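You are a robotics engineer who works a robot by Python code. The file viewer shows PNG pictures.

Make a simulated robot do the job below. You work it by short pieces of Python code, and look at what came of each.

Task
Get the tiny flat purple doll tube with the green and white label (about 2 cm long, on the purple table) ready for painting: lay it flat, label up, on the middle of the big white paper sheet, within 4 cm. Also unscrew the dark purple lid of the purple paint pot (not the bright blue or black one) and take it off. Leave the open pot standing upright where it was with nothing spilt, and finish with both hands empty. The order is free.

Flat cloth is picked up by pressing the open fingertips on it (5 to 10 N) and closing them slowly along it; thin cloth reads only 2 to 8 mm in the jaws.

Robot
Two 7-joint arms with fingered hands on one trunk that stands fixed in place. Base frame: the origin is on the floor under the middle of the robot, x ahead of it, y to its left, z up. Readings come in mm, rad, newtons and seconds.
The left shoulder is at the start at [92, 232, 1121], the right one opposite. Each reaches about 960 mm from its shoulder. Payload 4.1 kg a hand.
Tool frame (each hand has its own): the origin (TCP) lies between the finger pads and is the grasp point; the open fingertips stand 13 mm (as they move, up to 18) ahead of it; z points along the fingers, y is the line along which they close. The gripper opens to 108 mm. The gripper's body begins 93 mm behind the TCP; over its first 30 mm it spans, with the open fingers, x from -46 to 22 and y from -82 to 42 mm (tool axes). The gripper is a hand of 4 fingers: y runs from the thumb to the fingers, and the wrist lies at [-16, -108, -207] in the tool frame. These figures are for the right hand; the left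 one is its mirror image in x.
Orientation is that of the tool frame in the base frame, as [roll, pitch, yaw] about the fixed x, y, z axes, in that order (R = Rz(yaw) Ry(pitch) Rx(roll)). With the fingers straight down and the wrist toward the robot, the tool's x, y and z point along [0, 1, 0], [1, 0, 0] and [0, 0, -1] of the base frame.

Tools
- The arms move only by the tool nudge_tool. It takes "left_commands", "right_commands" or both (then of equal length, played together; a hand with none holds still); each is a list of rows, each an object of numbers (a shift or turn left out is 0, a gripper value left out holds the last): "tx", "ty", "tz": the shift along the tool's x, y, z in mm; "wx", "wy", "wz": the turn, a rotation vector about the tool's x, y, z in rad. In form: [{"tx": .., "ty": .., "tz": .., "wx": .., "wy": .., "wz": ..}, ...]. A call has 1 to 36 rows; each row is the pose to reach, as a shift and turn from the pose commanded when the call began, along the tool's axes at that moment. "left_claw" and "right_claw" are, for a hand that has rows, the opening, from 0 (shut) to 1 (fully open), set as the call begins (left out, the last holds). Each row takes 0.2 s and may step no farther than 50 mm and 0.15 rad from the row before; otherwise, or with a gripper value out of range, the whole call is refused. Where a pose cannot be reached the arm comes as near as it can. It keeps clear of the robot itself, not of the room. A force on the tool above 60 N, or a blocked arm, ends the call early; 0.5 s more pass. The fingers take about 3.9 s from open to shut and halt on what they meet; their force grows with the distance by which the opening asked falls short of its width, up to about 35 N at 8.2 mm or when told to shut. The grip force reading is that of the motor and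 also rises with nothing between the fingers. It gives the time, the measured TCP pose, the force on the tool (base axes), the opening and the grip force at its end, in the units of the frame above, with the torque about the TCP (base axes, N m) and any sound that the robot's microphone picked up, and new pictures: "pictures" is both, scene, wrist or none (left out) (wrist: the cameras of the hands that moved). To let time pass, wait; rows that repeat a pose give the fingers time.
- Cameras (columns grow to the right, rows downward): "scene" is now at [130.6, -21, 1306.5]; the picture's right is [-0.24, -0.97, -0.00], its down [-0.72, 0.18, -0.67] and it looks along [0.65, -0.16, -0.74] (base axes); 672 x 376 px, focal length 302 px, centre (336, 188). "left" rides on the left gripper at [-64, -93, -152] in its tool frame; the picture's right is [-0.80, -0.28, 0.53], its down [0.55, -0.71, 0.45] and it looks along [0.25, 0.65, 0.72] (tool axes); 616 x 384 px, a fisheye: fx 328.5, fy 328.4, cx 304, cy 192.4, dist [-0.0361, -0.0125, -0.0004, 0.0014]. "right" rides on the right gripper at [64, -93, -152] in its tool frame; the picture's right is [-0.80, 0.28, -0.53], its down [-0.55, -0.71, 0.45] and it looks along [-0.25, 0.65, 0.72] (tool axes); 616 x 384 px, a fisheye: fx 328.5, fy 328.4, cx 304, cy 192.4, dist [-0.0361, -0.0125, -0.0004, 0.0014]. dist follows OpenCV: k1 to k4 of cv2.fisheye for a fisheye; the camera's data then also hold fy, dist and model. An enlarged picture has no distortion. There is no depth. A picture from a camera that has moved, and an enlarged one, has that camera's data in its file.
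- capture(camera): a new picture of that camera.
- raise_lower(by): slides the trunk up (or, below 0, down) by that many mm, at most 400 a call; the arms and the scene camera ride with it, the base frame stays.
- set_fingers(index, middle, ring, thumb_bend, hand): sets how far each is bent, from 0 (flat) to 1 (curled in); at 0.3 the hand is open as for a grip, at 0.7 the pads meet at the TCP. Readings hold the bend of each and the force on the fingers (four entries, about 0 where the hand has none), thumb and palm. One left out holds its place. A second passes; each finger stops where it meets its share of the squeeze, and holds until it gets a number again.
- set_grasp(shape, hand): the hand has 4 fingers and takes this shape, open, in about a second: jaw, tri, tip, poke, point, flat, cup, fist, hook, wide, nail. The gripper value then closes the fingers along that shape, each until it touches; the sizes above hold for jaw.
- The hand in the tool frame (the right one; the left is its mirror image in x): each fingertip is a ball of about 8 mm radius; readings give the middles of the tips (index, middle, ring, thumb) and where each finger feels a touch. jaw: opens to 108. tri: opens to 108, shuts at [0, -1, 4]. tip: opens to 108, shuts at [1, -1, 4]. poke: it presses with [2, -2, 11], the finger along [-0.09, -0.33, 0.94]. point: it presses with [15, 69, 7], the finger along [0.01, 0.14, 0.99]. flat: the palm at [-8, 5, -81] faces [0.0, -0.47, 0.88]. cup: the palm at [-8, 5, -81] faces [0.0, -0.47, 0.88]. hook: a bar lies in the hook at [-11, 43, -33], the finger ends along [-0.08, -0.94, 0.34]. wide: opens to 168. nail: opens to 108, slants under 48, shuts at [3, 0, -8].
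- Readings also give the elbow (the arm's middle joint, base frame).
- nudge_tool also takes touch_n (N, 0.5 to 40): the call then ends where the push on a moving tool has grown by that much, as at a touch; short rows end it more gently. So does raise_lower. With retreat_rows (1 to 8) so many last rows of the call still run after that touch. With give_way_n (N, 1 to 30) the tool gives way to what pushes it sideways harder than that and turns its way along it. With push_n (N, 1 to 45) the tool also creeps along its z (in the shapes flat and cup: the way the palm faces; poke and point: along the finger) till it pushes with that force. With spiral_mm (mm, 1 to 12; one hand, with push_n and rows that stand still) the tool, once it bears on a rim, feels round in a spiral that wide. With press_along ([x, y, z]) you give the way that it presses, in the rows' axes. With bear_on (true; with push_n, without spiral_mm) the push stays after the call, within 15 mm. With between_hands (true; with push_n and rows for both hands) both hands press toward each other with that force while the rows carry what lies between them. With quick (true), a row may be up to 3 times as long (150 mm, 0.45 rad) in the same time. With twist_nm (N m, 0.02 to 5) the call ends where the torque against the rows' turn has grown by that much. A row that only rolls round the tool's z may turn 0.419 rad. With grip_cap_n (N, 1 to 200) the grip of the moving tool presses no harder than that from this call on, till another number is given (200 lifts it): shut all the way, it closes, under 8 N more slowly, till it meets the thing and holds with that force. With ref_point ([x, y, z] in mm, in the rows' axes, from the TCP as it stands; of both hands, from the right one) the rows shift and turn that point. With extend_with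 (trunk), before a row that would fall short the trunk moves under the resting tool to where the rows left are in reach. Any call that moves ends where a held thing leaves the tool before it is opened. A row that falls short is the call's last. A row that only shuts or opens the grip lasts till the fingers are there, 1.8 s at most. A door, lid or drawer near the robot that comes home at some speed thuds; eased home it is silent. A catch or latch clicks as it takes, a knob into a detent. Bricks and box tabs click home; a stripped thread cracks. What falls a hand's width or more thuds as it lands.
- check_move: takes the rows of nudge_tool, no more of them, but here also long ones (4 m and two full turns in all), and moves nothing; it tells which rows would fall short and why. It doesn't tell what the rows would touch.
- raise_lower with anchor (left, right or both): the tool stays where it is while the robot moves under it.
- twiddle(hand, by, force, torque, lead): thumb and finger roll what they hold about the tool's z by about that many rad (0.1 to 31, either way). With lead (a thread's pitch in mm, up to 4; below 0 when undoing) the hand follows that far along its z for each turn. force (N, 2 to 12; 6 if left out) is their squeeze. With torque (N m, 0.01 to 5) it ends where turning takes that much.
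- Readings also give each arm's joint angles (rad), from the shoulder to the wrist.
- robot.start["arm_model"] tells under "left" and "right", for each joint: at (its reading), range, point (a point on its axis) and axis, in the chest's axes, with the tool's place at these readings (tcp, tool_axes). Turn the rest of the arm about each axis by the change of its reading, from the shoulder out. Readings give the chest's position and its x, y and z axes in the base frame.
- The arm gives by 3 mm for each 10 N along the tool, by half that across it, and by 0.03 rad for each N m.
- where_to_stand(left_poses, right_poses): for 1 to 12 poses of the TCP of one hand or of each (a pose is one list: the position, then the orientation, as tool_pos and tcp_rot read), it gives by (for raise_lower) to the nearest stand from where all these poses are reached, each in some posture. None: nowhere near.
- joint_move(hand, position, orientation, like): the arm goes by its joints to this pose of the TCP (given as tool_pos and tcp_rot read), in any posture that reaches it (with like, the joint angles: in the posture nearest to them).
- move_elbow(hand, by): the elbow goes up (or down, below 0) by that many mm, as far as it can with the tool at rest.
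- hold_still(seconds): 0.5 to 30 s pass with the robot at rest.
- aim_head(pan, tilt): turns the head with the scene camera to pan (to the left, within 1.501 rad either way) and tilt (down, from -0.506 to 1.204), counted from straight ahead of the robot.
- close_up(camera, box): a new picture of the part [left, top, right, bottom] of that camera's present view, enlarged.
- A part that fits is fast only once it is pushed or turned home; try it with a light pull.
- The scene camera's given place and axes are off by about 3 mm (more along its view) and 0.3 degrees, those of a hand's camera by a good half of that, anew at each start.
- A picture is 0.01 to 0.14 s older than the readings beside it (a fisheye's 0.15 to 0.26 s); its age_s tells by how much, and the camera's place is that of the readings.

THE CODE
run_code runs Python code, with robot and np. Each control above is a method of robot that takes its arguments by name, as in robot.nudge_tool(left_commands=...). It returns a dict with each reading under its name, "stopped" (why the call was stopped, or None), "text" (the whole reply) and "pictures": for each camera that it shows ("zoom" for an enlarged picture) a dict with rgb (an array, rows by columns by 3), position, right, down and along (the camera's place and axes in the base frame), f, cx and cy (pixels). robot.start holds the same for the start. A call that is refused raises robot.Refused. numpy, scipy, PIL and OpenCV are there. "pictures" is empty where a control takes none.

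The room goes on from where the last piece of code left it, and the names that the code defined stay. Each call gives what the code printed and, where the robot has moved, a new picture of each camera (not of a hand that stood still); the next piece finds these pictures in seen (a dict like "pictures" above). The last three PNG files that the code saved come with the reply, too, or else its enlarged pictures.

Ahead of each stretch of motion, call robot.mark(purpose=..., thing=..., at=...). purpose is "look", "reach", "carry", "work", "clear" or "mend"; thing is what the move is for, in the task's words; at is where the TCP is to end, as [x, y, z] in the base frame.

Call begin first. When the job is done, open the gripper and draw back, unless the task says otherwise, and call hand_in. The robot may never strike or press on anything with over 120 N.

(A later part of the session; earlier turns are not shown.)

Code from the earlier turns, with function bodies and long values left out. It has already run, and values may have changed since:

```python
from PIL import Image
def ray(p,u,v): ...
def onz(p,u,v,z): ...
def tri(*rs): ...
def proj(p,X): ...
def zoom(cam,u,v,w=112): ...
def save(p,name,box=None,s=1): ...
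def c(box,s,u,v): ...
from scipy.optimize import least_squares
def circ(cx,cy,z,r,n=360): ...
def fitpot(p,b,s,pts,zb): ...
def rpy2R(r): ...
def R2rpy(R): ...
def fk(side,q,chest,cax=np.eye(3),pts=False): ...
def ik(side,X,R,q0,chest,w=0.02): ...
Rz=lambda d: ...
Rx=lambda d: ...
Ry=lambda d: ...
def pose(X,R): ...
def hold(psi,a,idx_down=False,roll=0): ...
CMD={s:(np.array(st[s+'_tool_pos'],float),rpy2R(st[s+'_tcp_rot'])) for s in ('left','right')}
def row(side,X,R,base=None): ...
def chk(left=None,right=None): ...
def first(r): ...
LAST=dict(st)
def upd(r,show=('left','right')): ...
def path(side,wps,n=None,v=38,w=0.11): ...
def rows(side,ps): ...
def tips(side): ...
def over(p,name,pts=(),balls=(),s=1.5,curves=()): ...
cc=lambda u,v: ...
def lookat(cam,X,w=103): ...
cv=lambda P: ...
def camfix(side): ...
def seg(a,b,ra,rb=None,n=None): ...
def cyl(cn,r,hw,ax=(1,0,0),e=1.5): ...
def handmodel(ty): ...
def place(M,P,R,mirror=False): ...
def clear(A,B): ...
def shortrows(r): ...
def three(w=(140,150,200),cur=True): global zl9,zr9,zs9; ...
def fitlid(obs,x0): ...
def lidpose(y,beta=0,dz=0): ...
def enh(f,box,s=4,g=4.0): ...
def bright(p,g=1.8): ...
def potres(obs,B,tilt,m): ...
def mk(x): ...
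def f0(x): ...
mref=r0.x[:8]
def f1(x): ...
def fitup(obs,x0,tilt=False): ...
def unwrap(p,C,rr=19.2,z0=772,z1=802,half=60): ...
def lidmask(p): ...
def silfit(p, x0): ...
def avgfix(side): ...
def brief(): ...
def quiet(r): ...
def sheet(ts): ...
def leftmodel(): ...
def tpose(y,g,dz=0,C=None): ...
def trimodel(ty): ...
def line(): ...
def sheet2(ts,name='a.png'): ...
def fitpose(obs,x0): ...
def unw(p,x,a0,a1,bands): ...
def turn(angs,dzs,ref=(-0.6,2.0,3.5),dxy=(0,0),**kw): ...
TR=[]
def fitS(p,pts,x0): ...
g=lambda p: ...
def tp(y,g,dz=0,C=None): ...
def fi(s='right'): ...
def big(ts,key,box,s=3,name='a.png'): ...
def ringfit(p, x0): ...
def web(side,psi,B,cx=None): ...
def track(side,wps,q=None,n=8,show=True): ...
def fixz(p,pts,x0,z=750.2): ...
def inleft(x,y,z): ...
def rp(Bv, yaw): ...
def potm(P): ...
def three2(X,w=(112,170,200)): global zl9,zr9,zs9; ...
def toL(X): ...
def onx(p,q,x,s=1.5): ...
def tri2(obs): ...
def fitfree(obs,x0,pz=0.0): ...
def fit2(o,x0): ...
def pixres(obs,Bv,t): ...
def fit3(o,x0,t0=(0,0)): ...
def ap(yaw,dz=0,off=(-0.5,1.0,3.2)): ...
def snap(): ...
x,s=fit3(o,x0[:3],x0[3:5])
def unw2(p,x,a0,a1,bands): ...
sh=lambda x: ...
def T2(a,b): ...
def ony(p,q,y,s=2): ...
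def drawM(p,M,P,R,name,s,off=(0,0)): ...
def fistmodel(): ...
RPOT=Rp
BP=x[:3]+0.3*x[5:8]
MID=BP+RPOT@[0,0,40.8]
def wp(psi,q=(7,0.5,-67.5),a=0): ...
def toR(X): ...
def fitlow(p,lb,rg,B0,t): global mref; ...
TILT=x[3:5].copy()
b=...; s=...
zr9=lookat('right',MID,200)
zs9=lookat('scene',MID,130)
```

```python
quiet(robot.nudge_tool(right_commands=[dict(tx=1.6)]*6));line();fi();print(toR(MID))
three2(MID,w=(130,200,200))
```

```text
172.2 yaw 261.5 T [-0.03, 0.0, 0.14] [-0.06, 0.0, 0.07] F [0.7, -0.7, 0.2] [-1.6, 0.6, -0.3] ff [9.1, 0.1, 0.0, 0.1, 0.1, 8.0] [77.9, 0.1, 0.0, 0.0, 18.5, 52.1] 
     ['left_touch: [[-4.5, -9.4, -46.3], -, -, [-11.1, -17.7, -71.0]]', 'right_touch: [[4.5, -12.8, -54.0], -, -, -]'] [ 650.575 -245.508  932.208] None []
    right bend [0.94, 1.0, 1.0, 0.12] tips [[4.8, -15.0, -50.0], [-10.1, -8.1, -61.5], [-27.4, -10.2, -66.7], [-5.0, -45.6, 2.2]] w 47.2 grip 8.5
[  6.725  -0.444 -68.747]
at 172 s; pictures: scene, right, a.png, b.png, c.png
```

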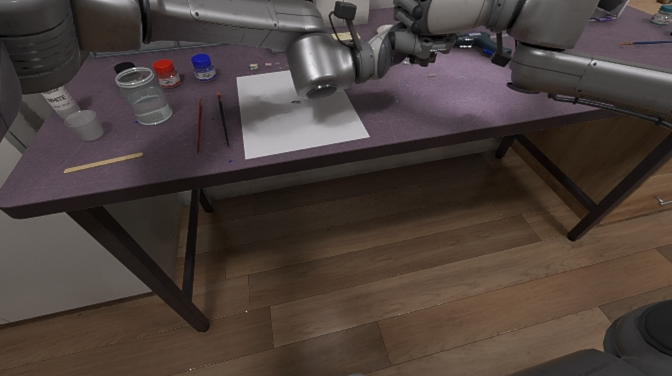

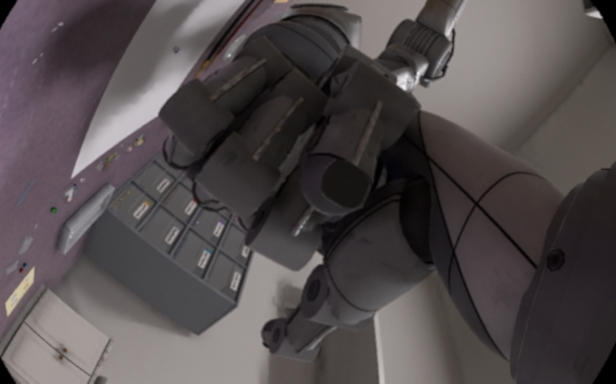

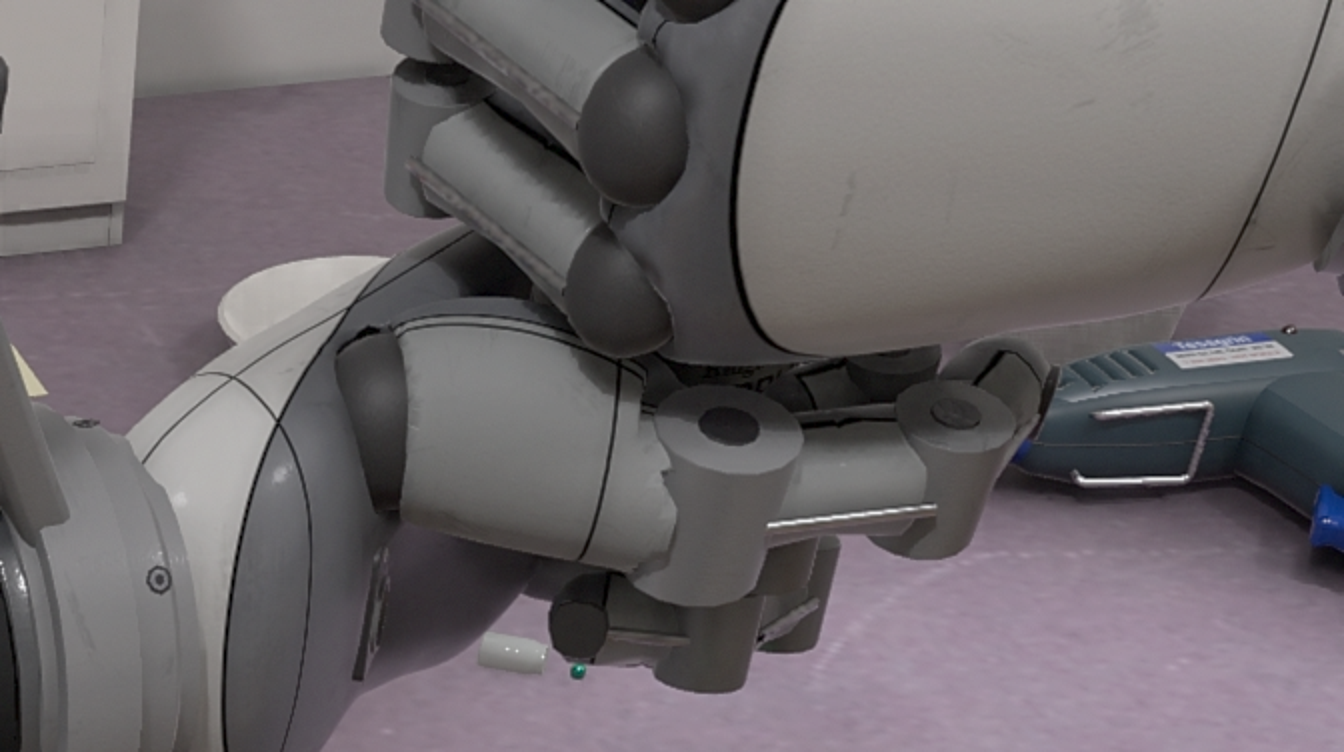

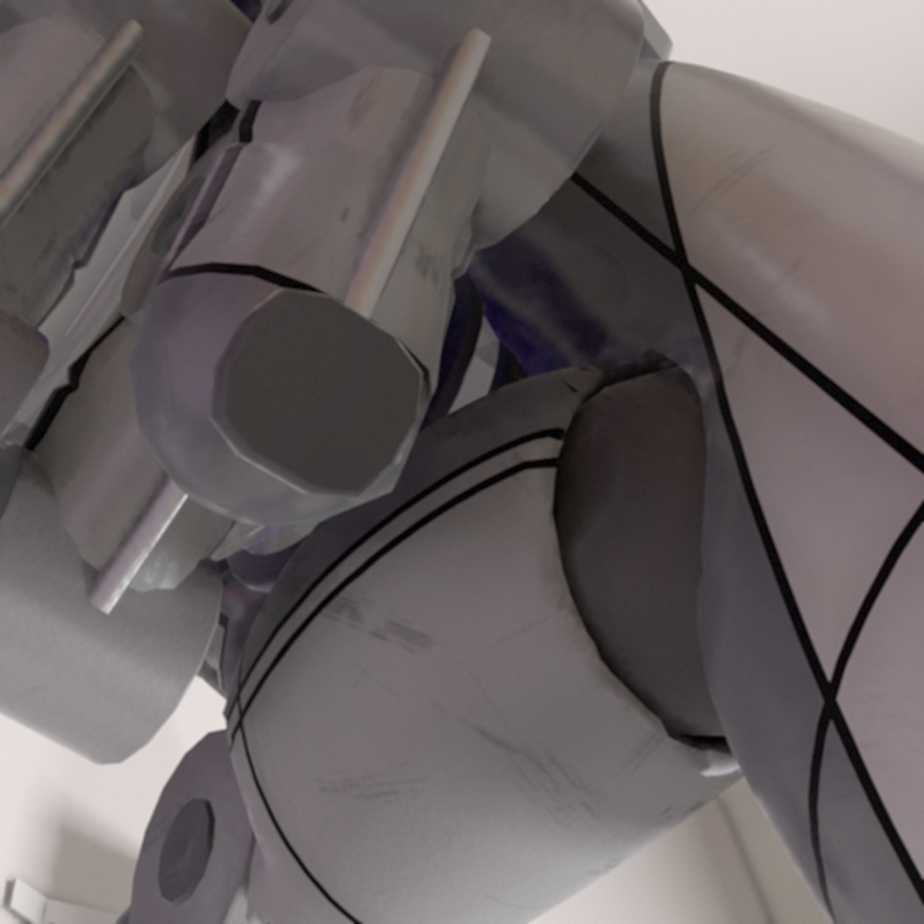

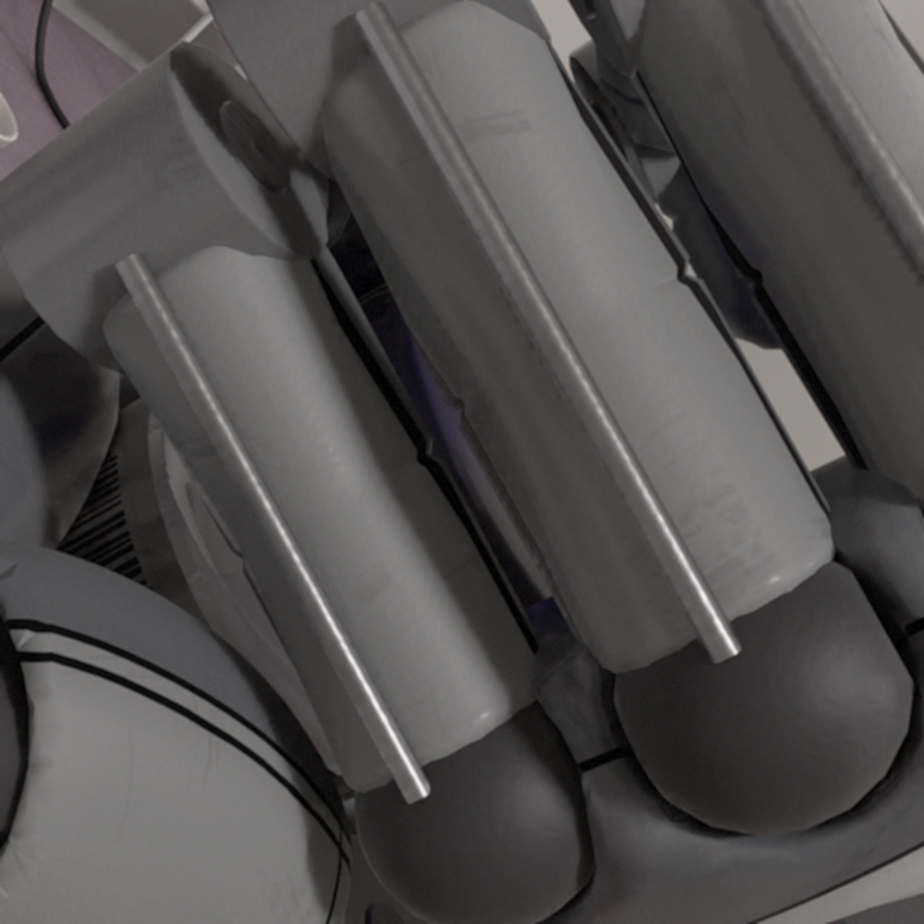

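```python
quiet(robot.set_grasp(shape='fist',hand='right'));line();fi()
quiet(robot.hold_still(seconds=0.8));line();fi();print(toR(MID))
three2(MID,w=(130,200,200))
```

```text
173.8 yaw 262.2 T [0.02, 0.02, 0.02] [-0.09, 0.09, -0.11] F [-1.9, -1.7, -0.1] [1.7, 1.2, -0.7] ff [0.1, 0.0, 0.0, 0.0, 0.5, 1.3] [79.8, 0.1, 0.0, 0.1, 17.0, 54.8] 
     ['left_touch: [[-4.9, -9.9, -46.4], -, -, [-11.3, -18.4, -71.7]]', 'right_touch: [-, -, -, [9.7, -17.5, -70.3]]'] [ 649.537 -245.778  931.85 ] None []
    right bend [0.72, 0.99, 0.96, 0.86] tips [[8.5, 19.5, -14.0], [-9.4, -7.4, -60.5], [-27.3, -12.7, -60.8], [5.5, 8.7, -13.4]] w 0.2 grip 0.0
174.6 yaw 260.2 T [-0.13, 0.02, 0.32] [-0.25, 0.12, 0.13] F [0.5, -5.0, 1.8] [1.1, 4.1, -2.0] ff [0.0, 0.0, 0.0, 0.1, 8.2, 6.0] [79.4, 0.0, 0.1, 0.1, 19.8, 54.0] 
     ['left_touch: [[-4.6, -9.6, -47.3], -, -, [-10.9, -19.5, -71.9]]', 'right_touch: [-, -, -, [10.3, -15.4, -68.8]]'] [ 650.551 -246.485  932.18 ] None []
    right bend [0.75, 1.0, 1.0, 0.81] tips [[9.8, 14.9, -19.7], [-10.5, -8.4, -62.3], [-26.8, -10.1, -67.1], [4.8, 2.2, -17.4]] w 0.2 grip 0.1
[  6.168   1.7   -68.464]
at 175 s; pictures: scene, right, a.png, b.png, c.png
```

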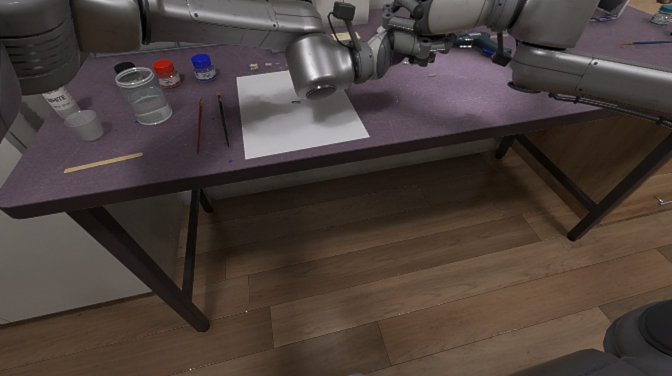

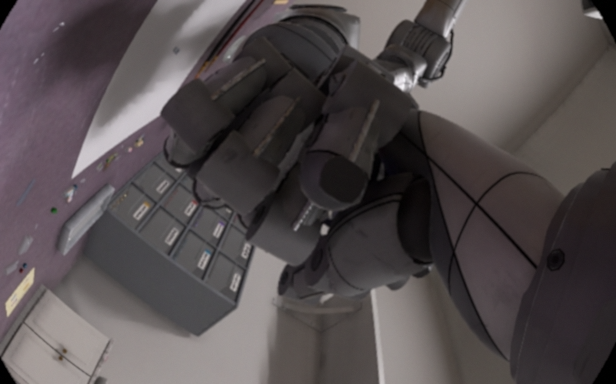

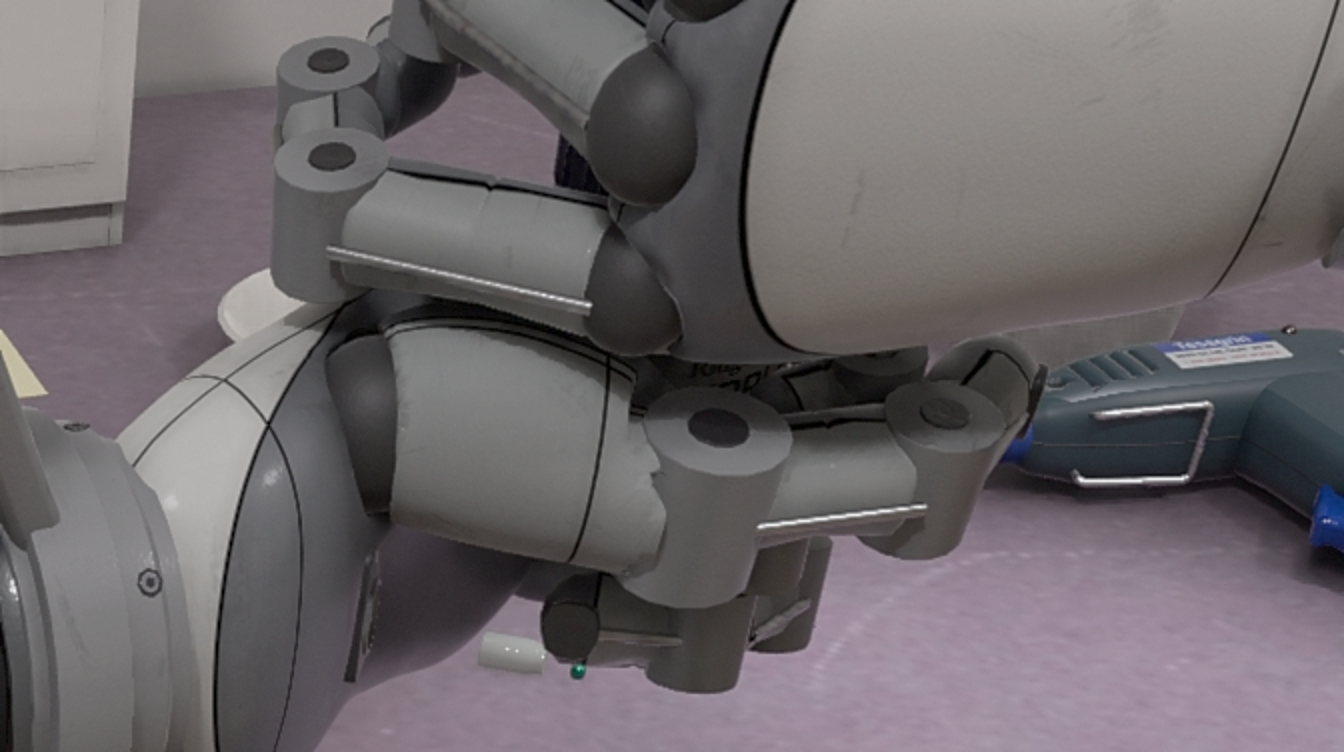

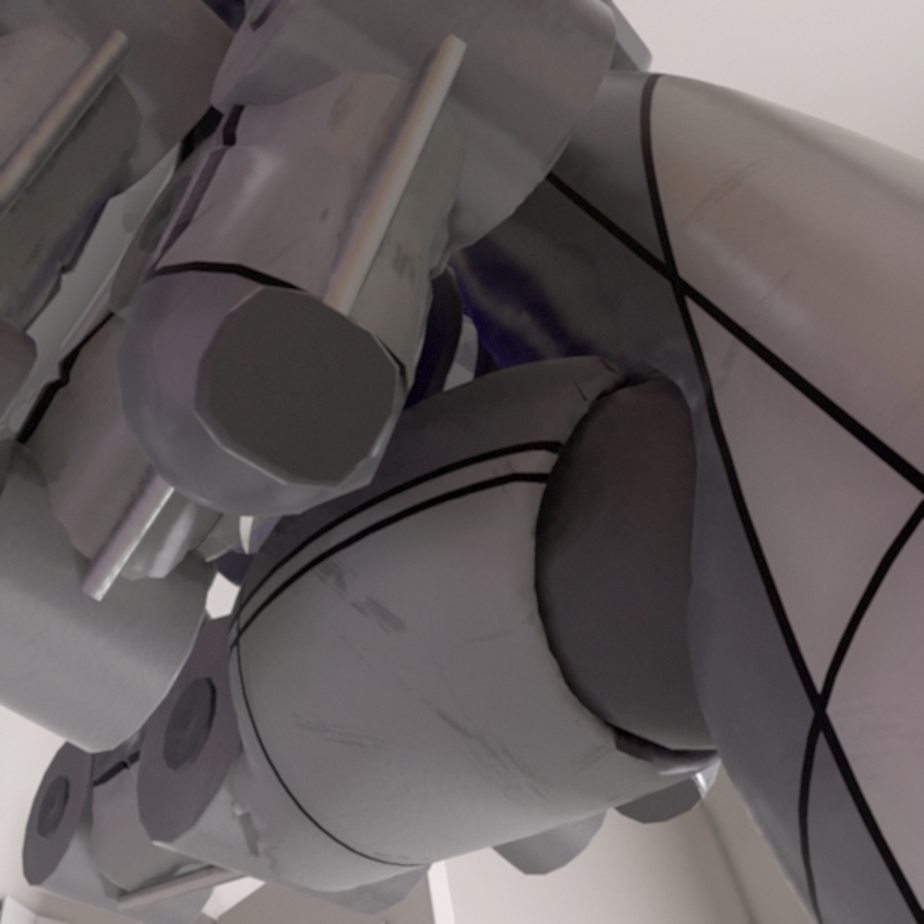

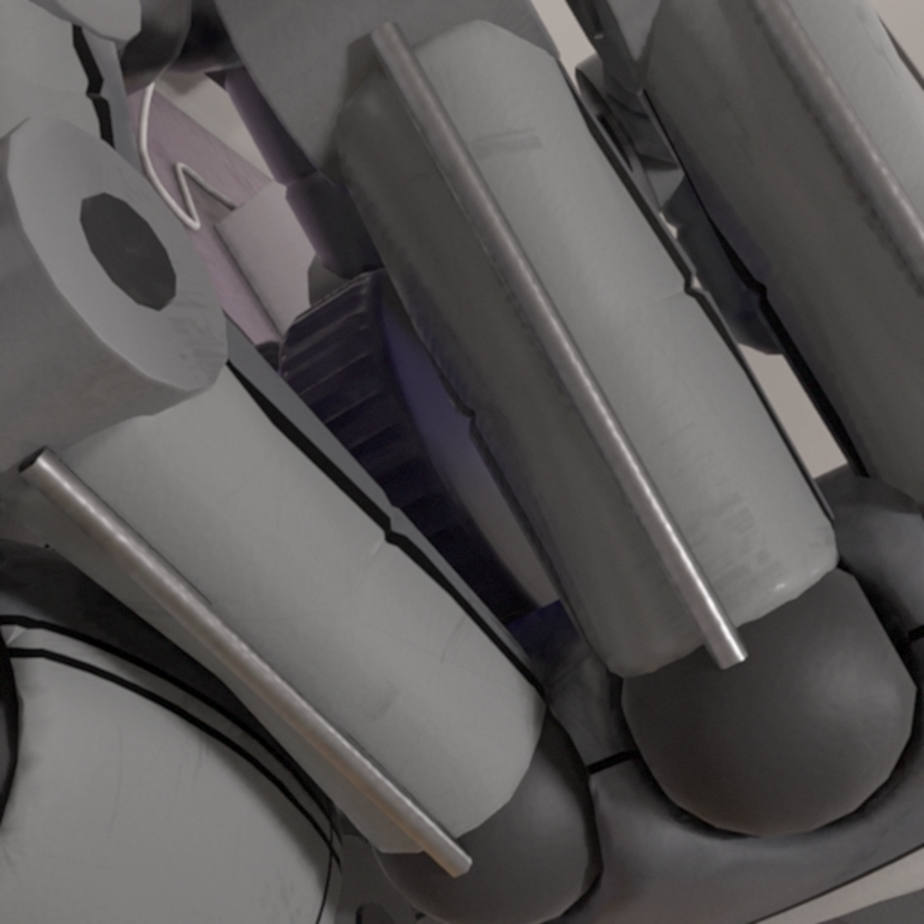

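```python
robot.mark(purpose='mend',thing='dark purple lid of the purple paint pot',at=[float(v) for v in CMD['right'][0]])
quiet(robot.set_fingers(hand='right',thumb_bend=0.7));line();fi()
quiet(robot.hold_still(seconds=0.6));line();fi()
```

```text
175.9 yaw 262.9 T [-0.03, 0.02, -0.04] [0.09, -0.06, -0.14] F [3.2, 5.2, 0.8] [-3.3, -3.9, -1.3] ff [24.5, 0.0, 0.1, 0.0, 0.1, 17.0] [87.7, 0.0, 0.1, 0.0, 16.3, 52.5] 
     ['left_touch: [[-4.8, -10.4, -46.8], -, -, [-11.6, -18.5, -71.5]]', 'right_touch: [[5.8, -5.7, -54.0], -, -, -]'] [ 652.408 -244.642  931.507] None []
    right bend [0.93, 1.0, 1.0, 0.48] tips [[5.9, -7.0, -50.2], [-10.5, -8.4, -62.3], [-26.8, -10.1, -67.1], [-0.4, -20.9, -8.4]] w 29.6 grip 21.2
176.5 yaw 263.6 T [0.01, 0.07, -0.07] [0.1, -0.07, -0.07] F [3.8, 5.2, 0.7] [-3.0, -4.8, -2.6] ff [23.5, 0.0, 0.0, 0.1, 0.1, 16.9] [87.9, 0.0, 0.0, 0.0, 16.3, 52.5] 
     ['left_touch: [[-5.3, -10.4, -45.9], -, -, [-11.1, -18.4, -71.1]]', 'right_touch: [[5.8, -6.6, -54.0], -, -, -]'] [ 651.735 -244.503  931.938] None []
    right bend [0.93, 1.0, 1.0, 0.48] tips [[5.9, -7.0, -50.2], [-10.5, -8.4, -62.3], [-26.8, -10.1, -67.1], [-0.4, -20.9, -8.4]] w 29.9 grip 20.3
at 177 s; pictures: scene, right, left
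```

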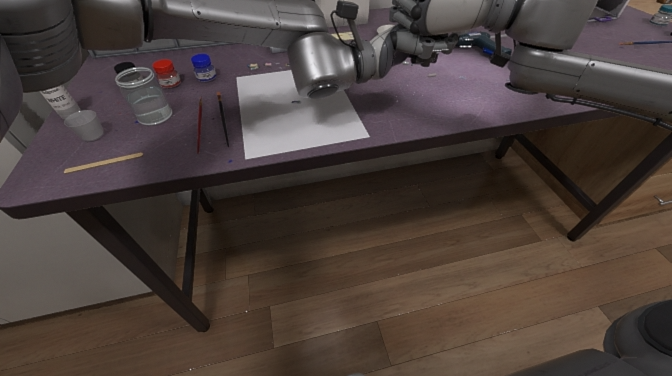

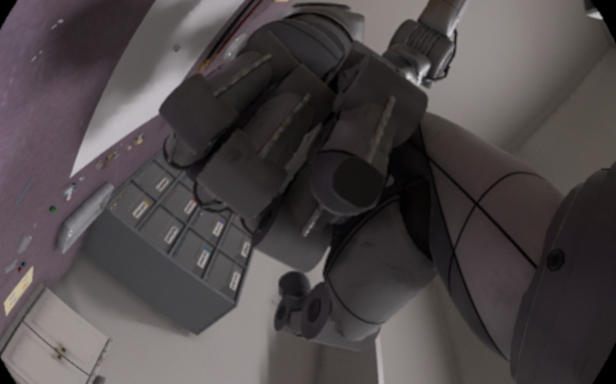

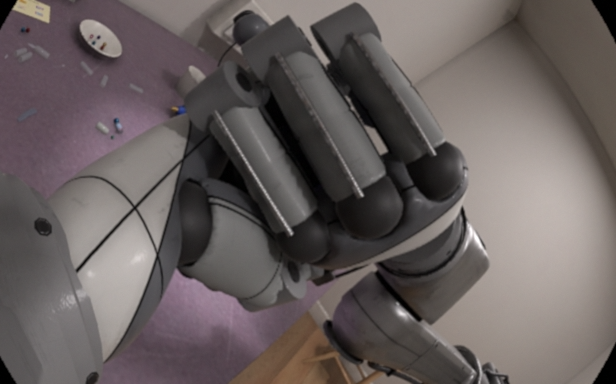

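```python
robot.mark(purpose='reach',thing='dark purple lid of the purple paint pot',at=[float(v) for v in CMD['right'][0]])
quiet(robot.set_grasp(shape='fist',hand='right'));line();fi()
quiet(robot.hold_still(seconds=0.8));line();fi();fi('left');print(toR(MID))
```

```text
177.4 yaw 260.0 T [-0.3, -0.02, 0.55] [0.08, -0.02, -0.08] F [4.2, -0.7, 1.9] [-5.7, 0.8, -2.2] ff [47.5, 0.0, 0.0, 0.0, 52.8, 73.5] [89.6, 0.0, 0.0, 0.0, 19.6, 52.3] 
     ['left_touch: [[-4.8, -10.5, -47.0], -, -, [-9.5, -17.8, -72.5]]', 'right_touch: [[6.1, -6.9, -52.9], -, -, [8.8, -17.7, -75.3]]'] [ 652.301 -244.305  931.579] None []
    right bend [0.93, 1.0, 1.0, 0.86] tips [[5.9, -7.0, -50.2], [-10.5, -8.4, -62.3], [-26.8, -10.1, -67.1], [5.6, 12.0, -15.6]] w 0.0 grip 0.1
178.2 yaw 256.2 T [-0.32, -0.04, 0.6] [0.07, -0.07, -0.1] F [3.6, -1.7, 1.0] [-4.3, 2.1, -1.2] ff [56.7, 0.0, 0.0, 0.0, 68.3, 89.7] [91.2, 0.0, 0.1, 0.0, 20.2, 53.2] 
     ['left_touch: [[-5.3, -11.0, -47.1], -, -, [-9.8, -17.8, -72.7]]', 'right_touch: [[4.7, -6.3, -53.6], -, -, [8.5, -17.1, -74.6]]'] [ 651.771 -244.533  931.159] None []
    right bend [0.93, 1.0, 1.0, 0.85] tips [[5.9, -7.0, -50.2], [-10.5, -8.4, -62.3], [-26.8, -10.1, -67.1], [5.7, 12.4, -16.1]] w 0.0 grip 0.1
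    left bend [0.91, 1.0, 1.0, 0.84] tips [[-5.3, -10.8, -46.0], [10.9, -7.7, -61.2], [26.7, -9.8, -68.1], [-5.8, 10.5, -14.6]] w 0.0 grip 0.1
[  5.116   1.159 -69.878]
at 178 s; pictures: scene, right
```

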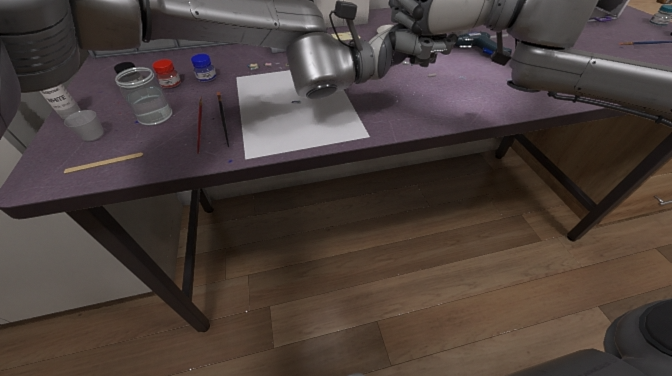

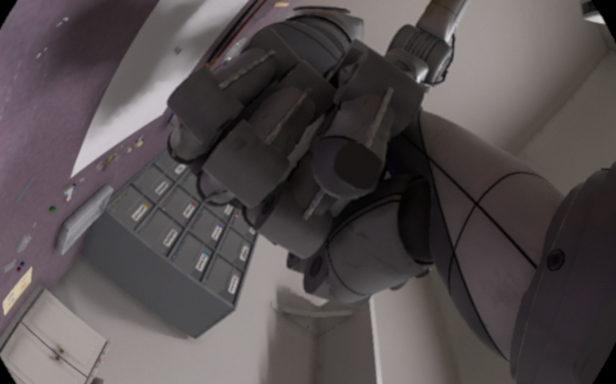

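```python
def tl():
    out=[]
    for s in('right','left'):
        r_=(np.array(LAST[s+'_tool_pos'])-MID)/1000;out.append(np.round(RPOT.T@(np.array(LAST[s+'_torque'])+np.cross(r_,LAST[s+'_contact_force'])),2))
    z=CMD['right'][1][:,2];zl_=CMD['left'][1][:,2]
    print(LAST['t'],'psi',round(np.degrees(np.arctan2(z[1],z[0])),1),round(np.degrees(np.arctan2(zl_[1],zl_[0])),1),'T about lid',out,'F',LAST['right_contact_force'],'\n   ff',LAST['right_finger forces'],LAST['left_finger forces'],[l for l in LAST['text'].split('\n') if '_touch' in l or 'sound' in l or 'heard' in l],LAST['stopped'])
def wturn(angs,ref=(5.5,1,-69),d=(0,0,0),**kw):
    R=CMD['right'][1];ax=R.T@RPOT[:,2];n=len(angs)
    rs=[dict(zip(('tx','ty','tz','wx','wy','wz'),map(float,np.r_[R.T@np.array(d)*(i+1)/n,ax*a]))) for i,a in enumerate(angs)]
    quiet(robot.nudge_tool(right_commands=rs,ref_point=list(ref),**kw));tl();snap()
tl();snap()
robot.mark(purpose='work',thing='dark purple lid of the purple paint pot',at=[float(v) for v in wp(75)[0]])
wturn([0.08,0.17,0.25])
sheet2(TR[-2:])
```

```text
178.2 psi 23.1 -120.4 T about lid [array([-0.23, -0.07,  0.42]), array([ 0.19,  0.08, -0.44])] F [3.6, -1.7, 1.0] 
   ff [56.7, 0.0, 0.0, 0.0, 68.3, 89.7] [91.2, 0.0, 0.1, 0.0, 20.2, 53.2] ['left_touch: [[-5.3, -11.0, -47.1], -, -, [-9.8, -17.8, -72.7]]', 'right_touch: [[4.7, -6.3, -53.6], -, -, [8.5, -17.1, -74.6]]'] None
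179.3 psi 35.8 -119.2 T about lid [array([-0.22, -0.01, -0.44]), array([0.19, 0.06, 0.43])] F [4.0, -0.4, 0.6] 
   ff [53.4, 0.1, 0.0, 0.0, 65.3, 75.3] [84.8, 0.0, 0.0, 0.0, 17.8, 52.6] ['left_touch: [[-5.0, -11.0, -47.2], -, -, [-9.7, -18.3, -72.5]]', 'right_touch: [[5.4, -8.4, -53.0], -, -, [9.1, -18.1, -77.3]]'] None
at 179 s; pictures: scene, right, a.png
```

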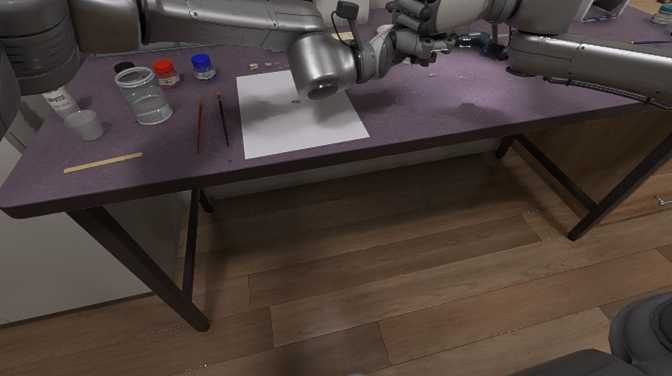

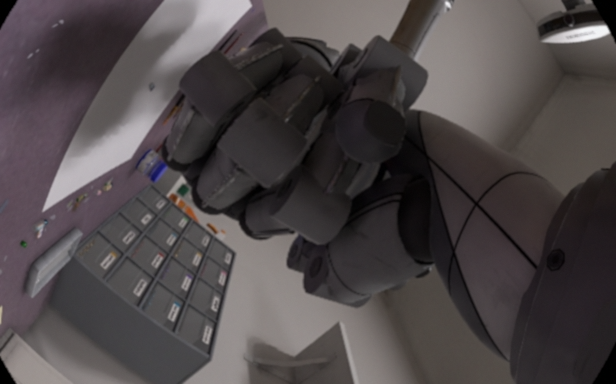

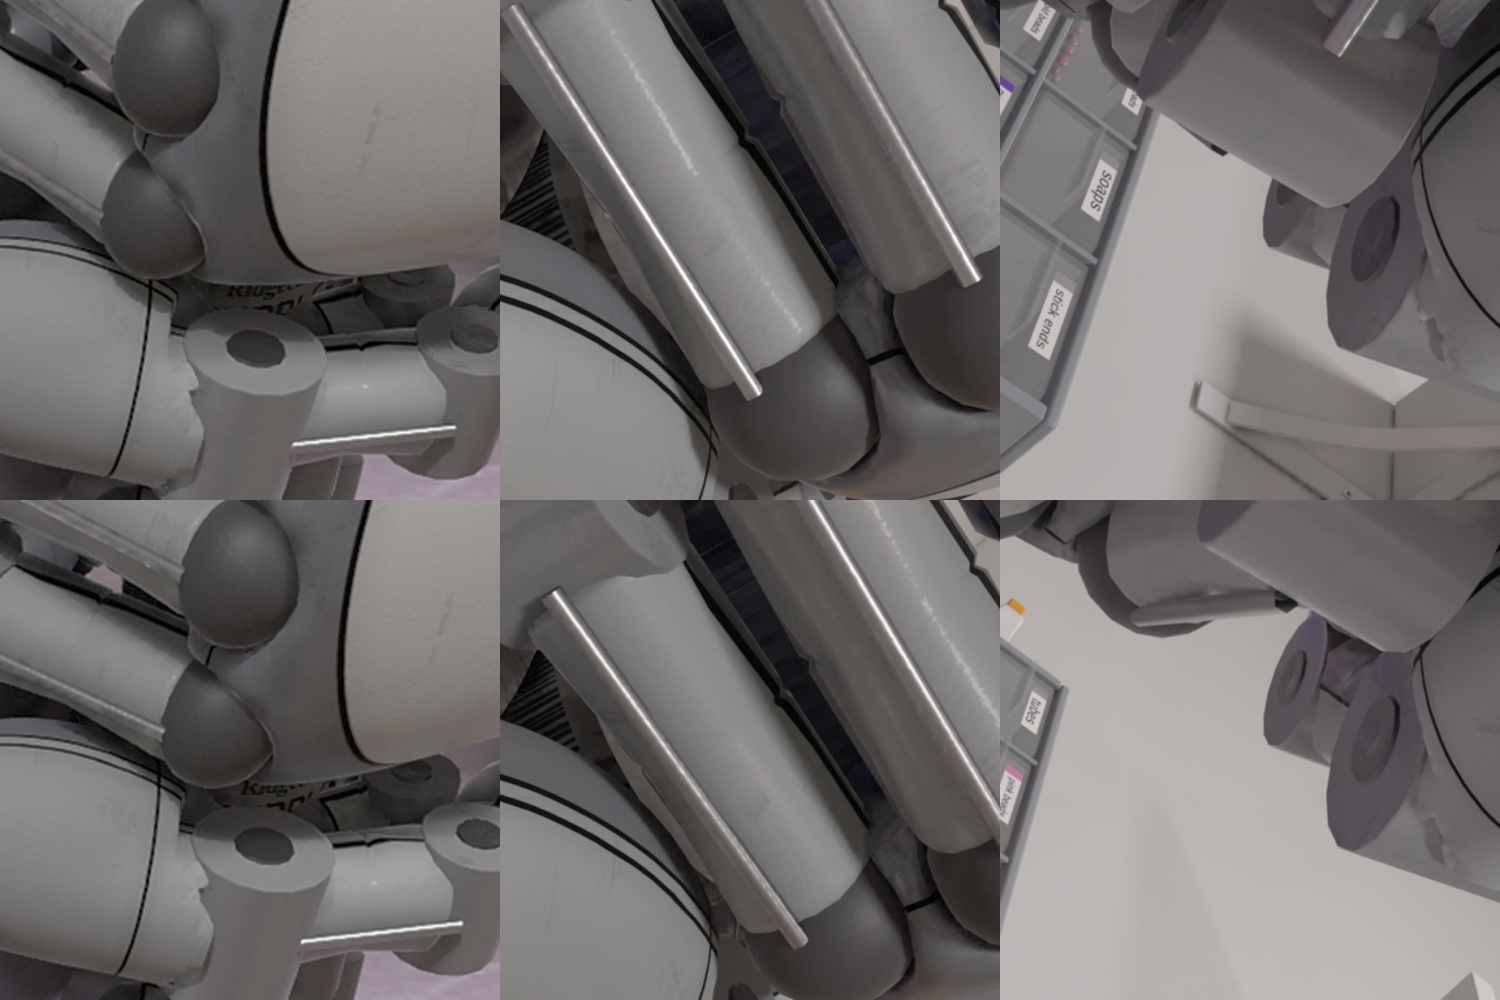

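```python
wturn([0.1,0.2,0.3]);fi();fi('left')
sheet2(TR[-2:])
```

```text
180.4 psi 53.1 -118.8 T about lid [array([-0.29, -0.02, -0.52]), array([0.21, 0.1 , 0.46])] F [4.8, -1.2, 0.6] 
   ff [53.5, 0.0, 0.1, 0.1, 57.0, 69.2] [84.1, 0.0, 0.1, 0.0, 17.7, 54.3] ['left_touch: [[-5.2, -11.6, -47.3], -, -, [-10.1, -19.6, -72.1]]', 'right_touch: [[4.7, -7.7, -52.9], -, -, [8.6, -16.8, -77.7]]'] None
    right bend [0.94, 1.0, 1.0, 0.86] tips [[5.8, -9.0, -51.5], [-10.5, -8.4, -62.3], [-26.8, -10.1, -67.1], [7.1, 14.4, -18.1]] w 0.0 grip 0.0
    left bend [0.91, 1.0, 1.0, 0.84] tips [[-3.8, -10.6, -45.6], [10.9, -7.7, -61.2], [26.7, -9.8, -68.1], [-5.8, 10.5, -14.6]] w 0.0 grip 0.0
at 180 s; pictures: scene, right, a.png
```

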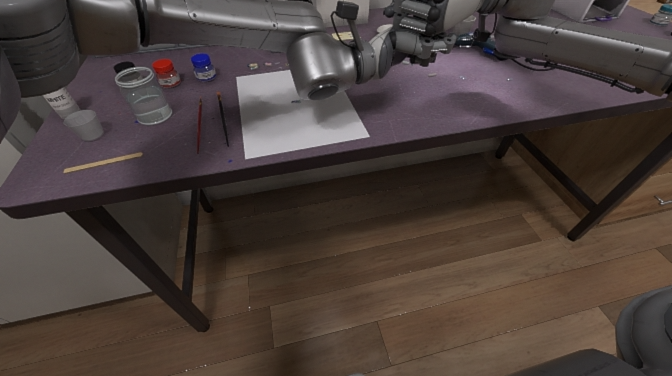

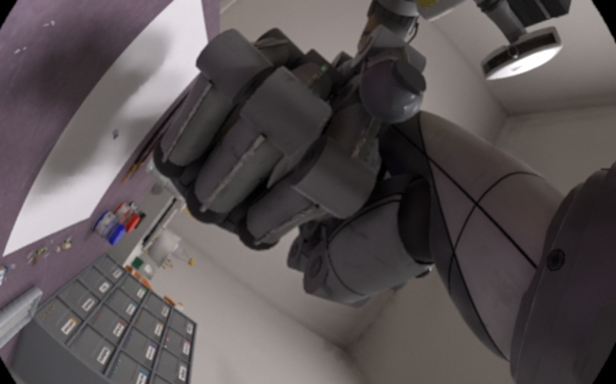

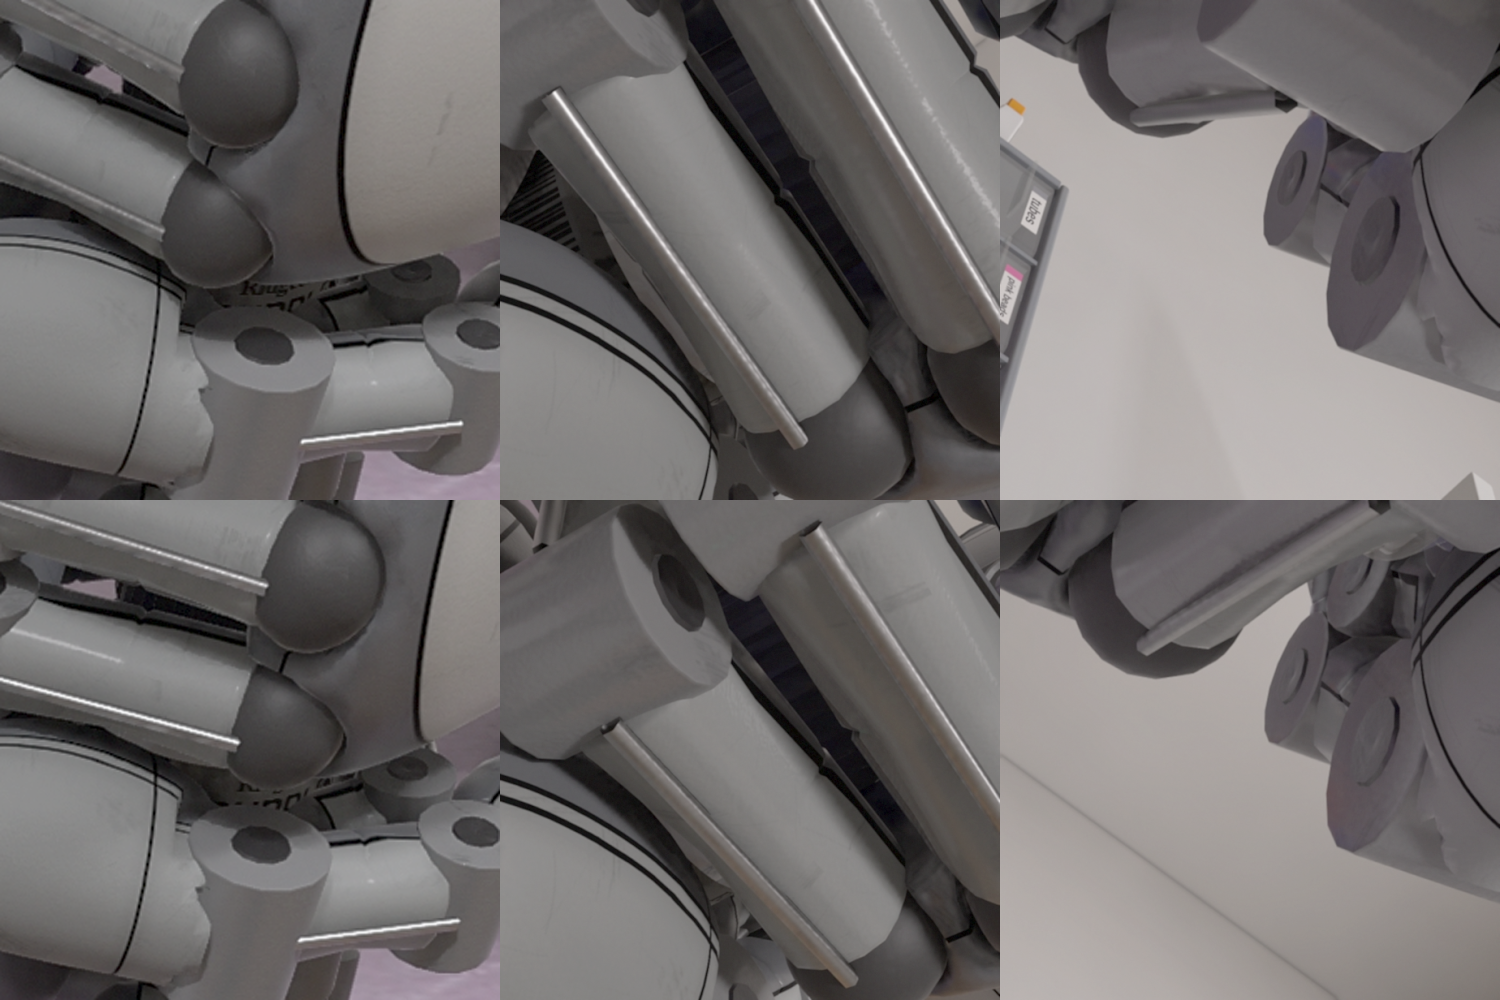

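```python
for _ in range(2): quiet(robot.hold_still(seconds=0.8));tl()
def avgzoom(cam,box,n=8):
    zz=[robot.close_up(camera=cam,box=box)['pictures']['zoom'] for _ in range(n)];z=dict(zz[0]);z['rgb']=np.mean([q['rgb'] for q in zz],0);return z
Image.fromarray(np.hstack([bright(t['zl'],2.6)['rgb'][0:420,180:500] for t in TR[-3:]])).resize((1440,630),Image.BICUBIC).save('a.png')
z=avgzoom('scene',[390,0,460,40]);over(bright(z,2.2),'b.png',s=2)
z=avgzoom('right',[290,160,400,270]);over(bright(z,2.2),'c.png')
```

```text
181.2 psi 53.2 -119.1 T about lid [array([-0.21, -0.14, -0.48]), array([0.23, 0.08, 0.43])] F [4.0, -0.5, 1.3] 
   ff [53.3, 0.1, 0.0, 0.0, 56.1, 68.5] [84.5, 0.0, 0.0, 0.1, 17.4, 54.3] ['left_touch: [[-5.0, -10.3, -47.0], -, -, [-10.0, -19.2, -72.0]]', 'right_touch: [[4.5, -8.3, -52.5], -, -, [8.7, -17.6, -76.2]]'] None
182.0 psi 53.2 -119.1 T about lid [array([-0.26, -0.03, -0.45]), array([0.22, 0.05, 0.45])] F [4.7, 0.1, 0.3] 
   ff [53.2, 0.0, 0.0, 0.1, 55.7, 68.8] [84.8, 0.0, 0.0, 0.0, 17.7, 54.6] ['left_touch: [[-5.5, -11.3, -46.9], -, -, [-9.9, -18.6, -72.1]]', 'right_touch: [[5.5, -7.6, -52.3], -, -, [9.2, -16.5, -76.7]]'] None
at 182 s; pictures: scene, a.png, b.png, c.png
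```

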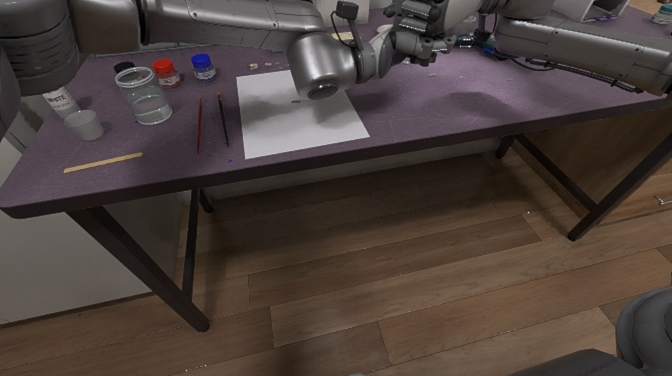

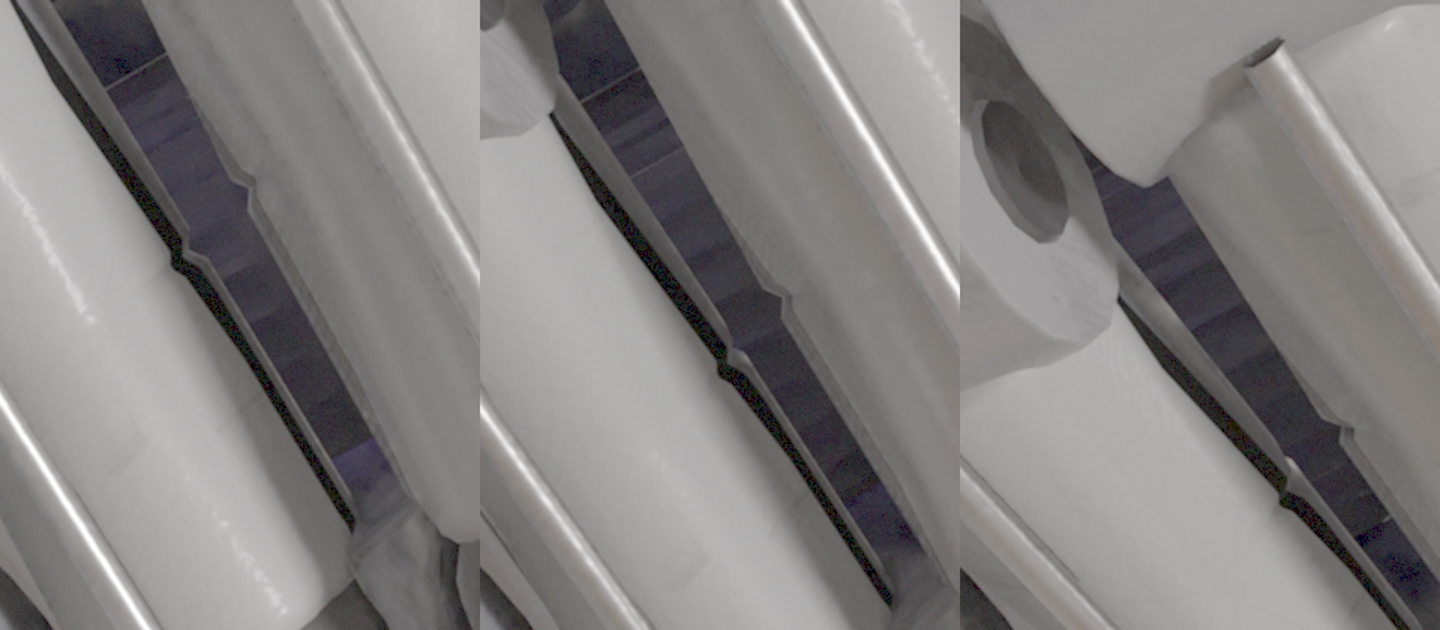

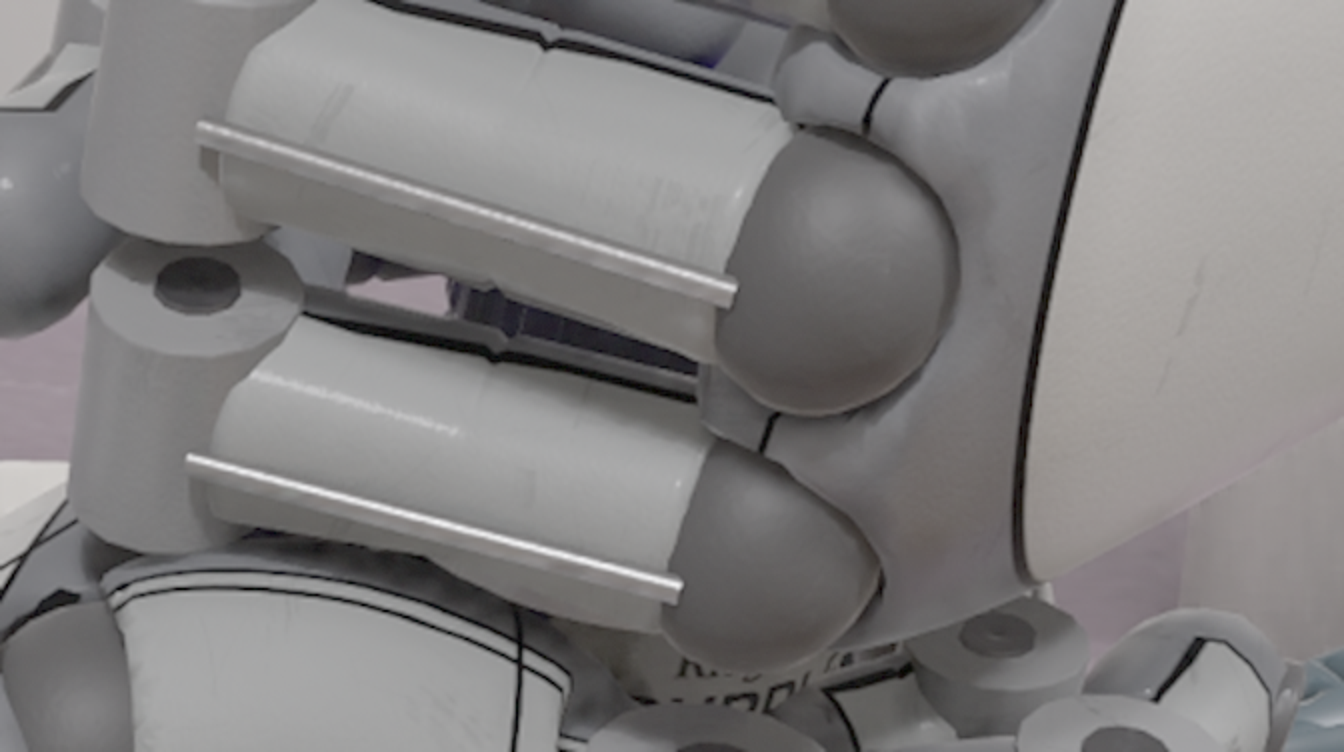

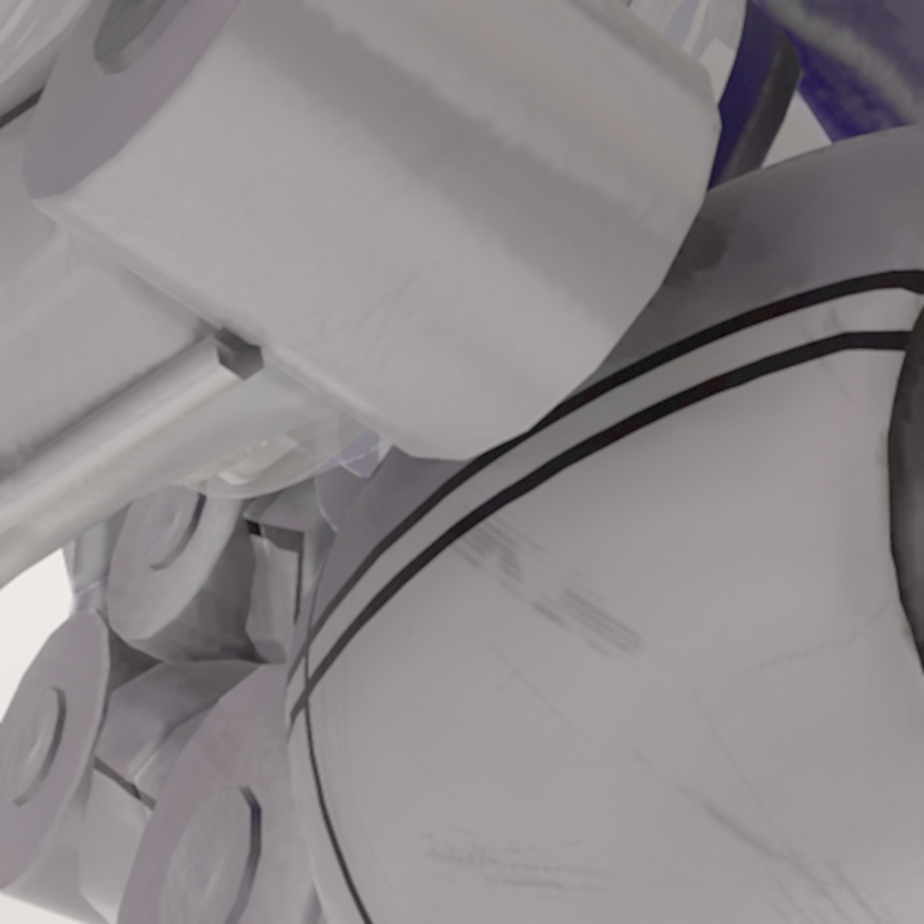

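```python
bx=[265,125,355,215]
A=avgzoom('left',bx);As=avgzoom('scene',[390,0,460,40])
wturn([0.08])
B_=avgzoom('left',bx);Bs=avgzoom('scene',[390,0,460,40])
gain=lambda z,g=5:np.clip(z['rgb']*g,0,255).astype(np.uint8)
Image.fromarray(np.hstack([gain(A),gain(B_)])).save('a.png')
Image.fromarray(np.vstack([gain(As)[110:230,180:400],gain(Bs)[110:230,180:400]])).resize((1100,1200),Image.BICUBIC).save('b.png')
```

```text
182.7 psi 57.6 -119.4 T about lid [array([-0.24, -0.1 , -0.29]), array([0.26, 0.16, 0.15])] F [4.1, -1.6, 0.8] 
   ff [52.0, 0.0, 0.1, 0.1, 55.1, 68.8] [85.9, 0.1, 0.0, 0.1, 18.5, 54.6] ['left_touch: [[-4.6, -11.4, -47.5], -, -, [-10.3, -18.9, -72.1]]', 'right_touch: [[6.1, -8.2, -53.9], -, -, [10.5, -17.3, -76.7]]'] None
at 183 s; pictures: scene, right, a.png, b.png
```

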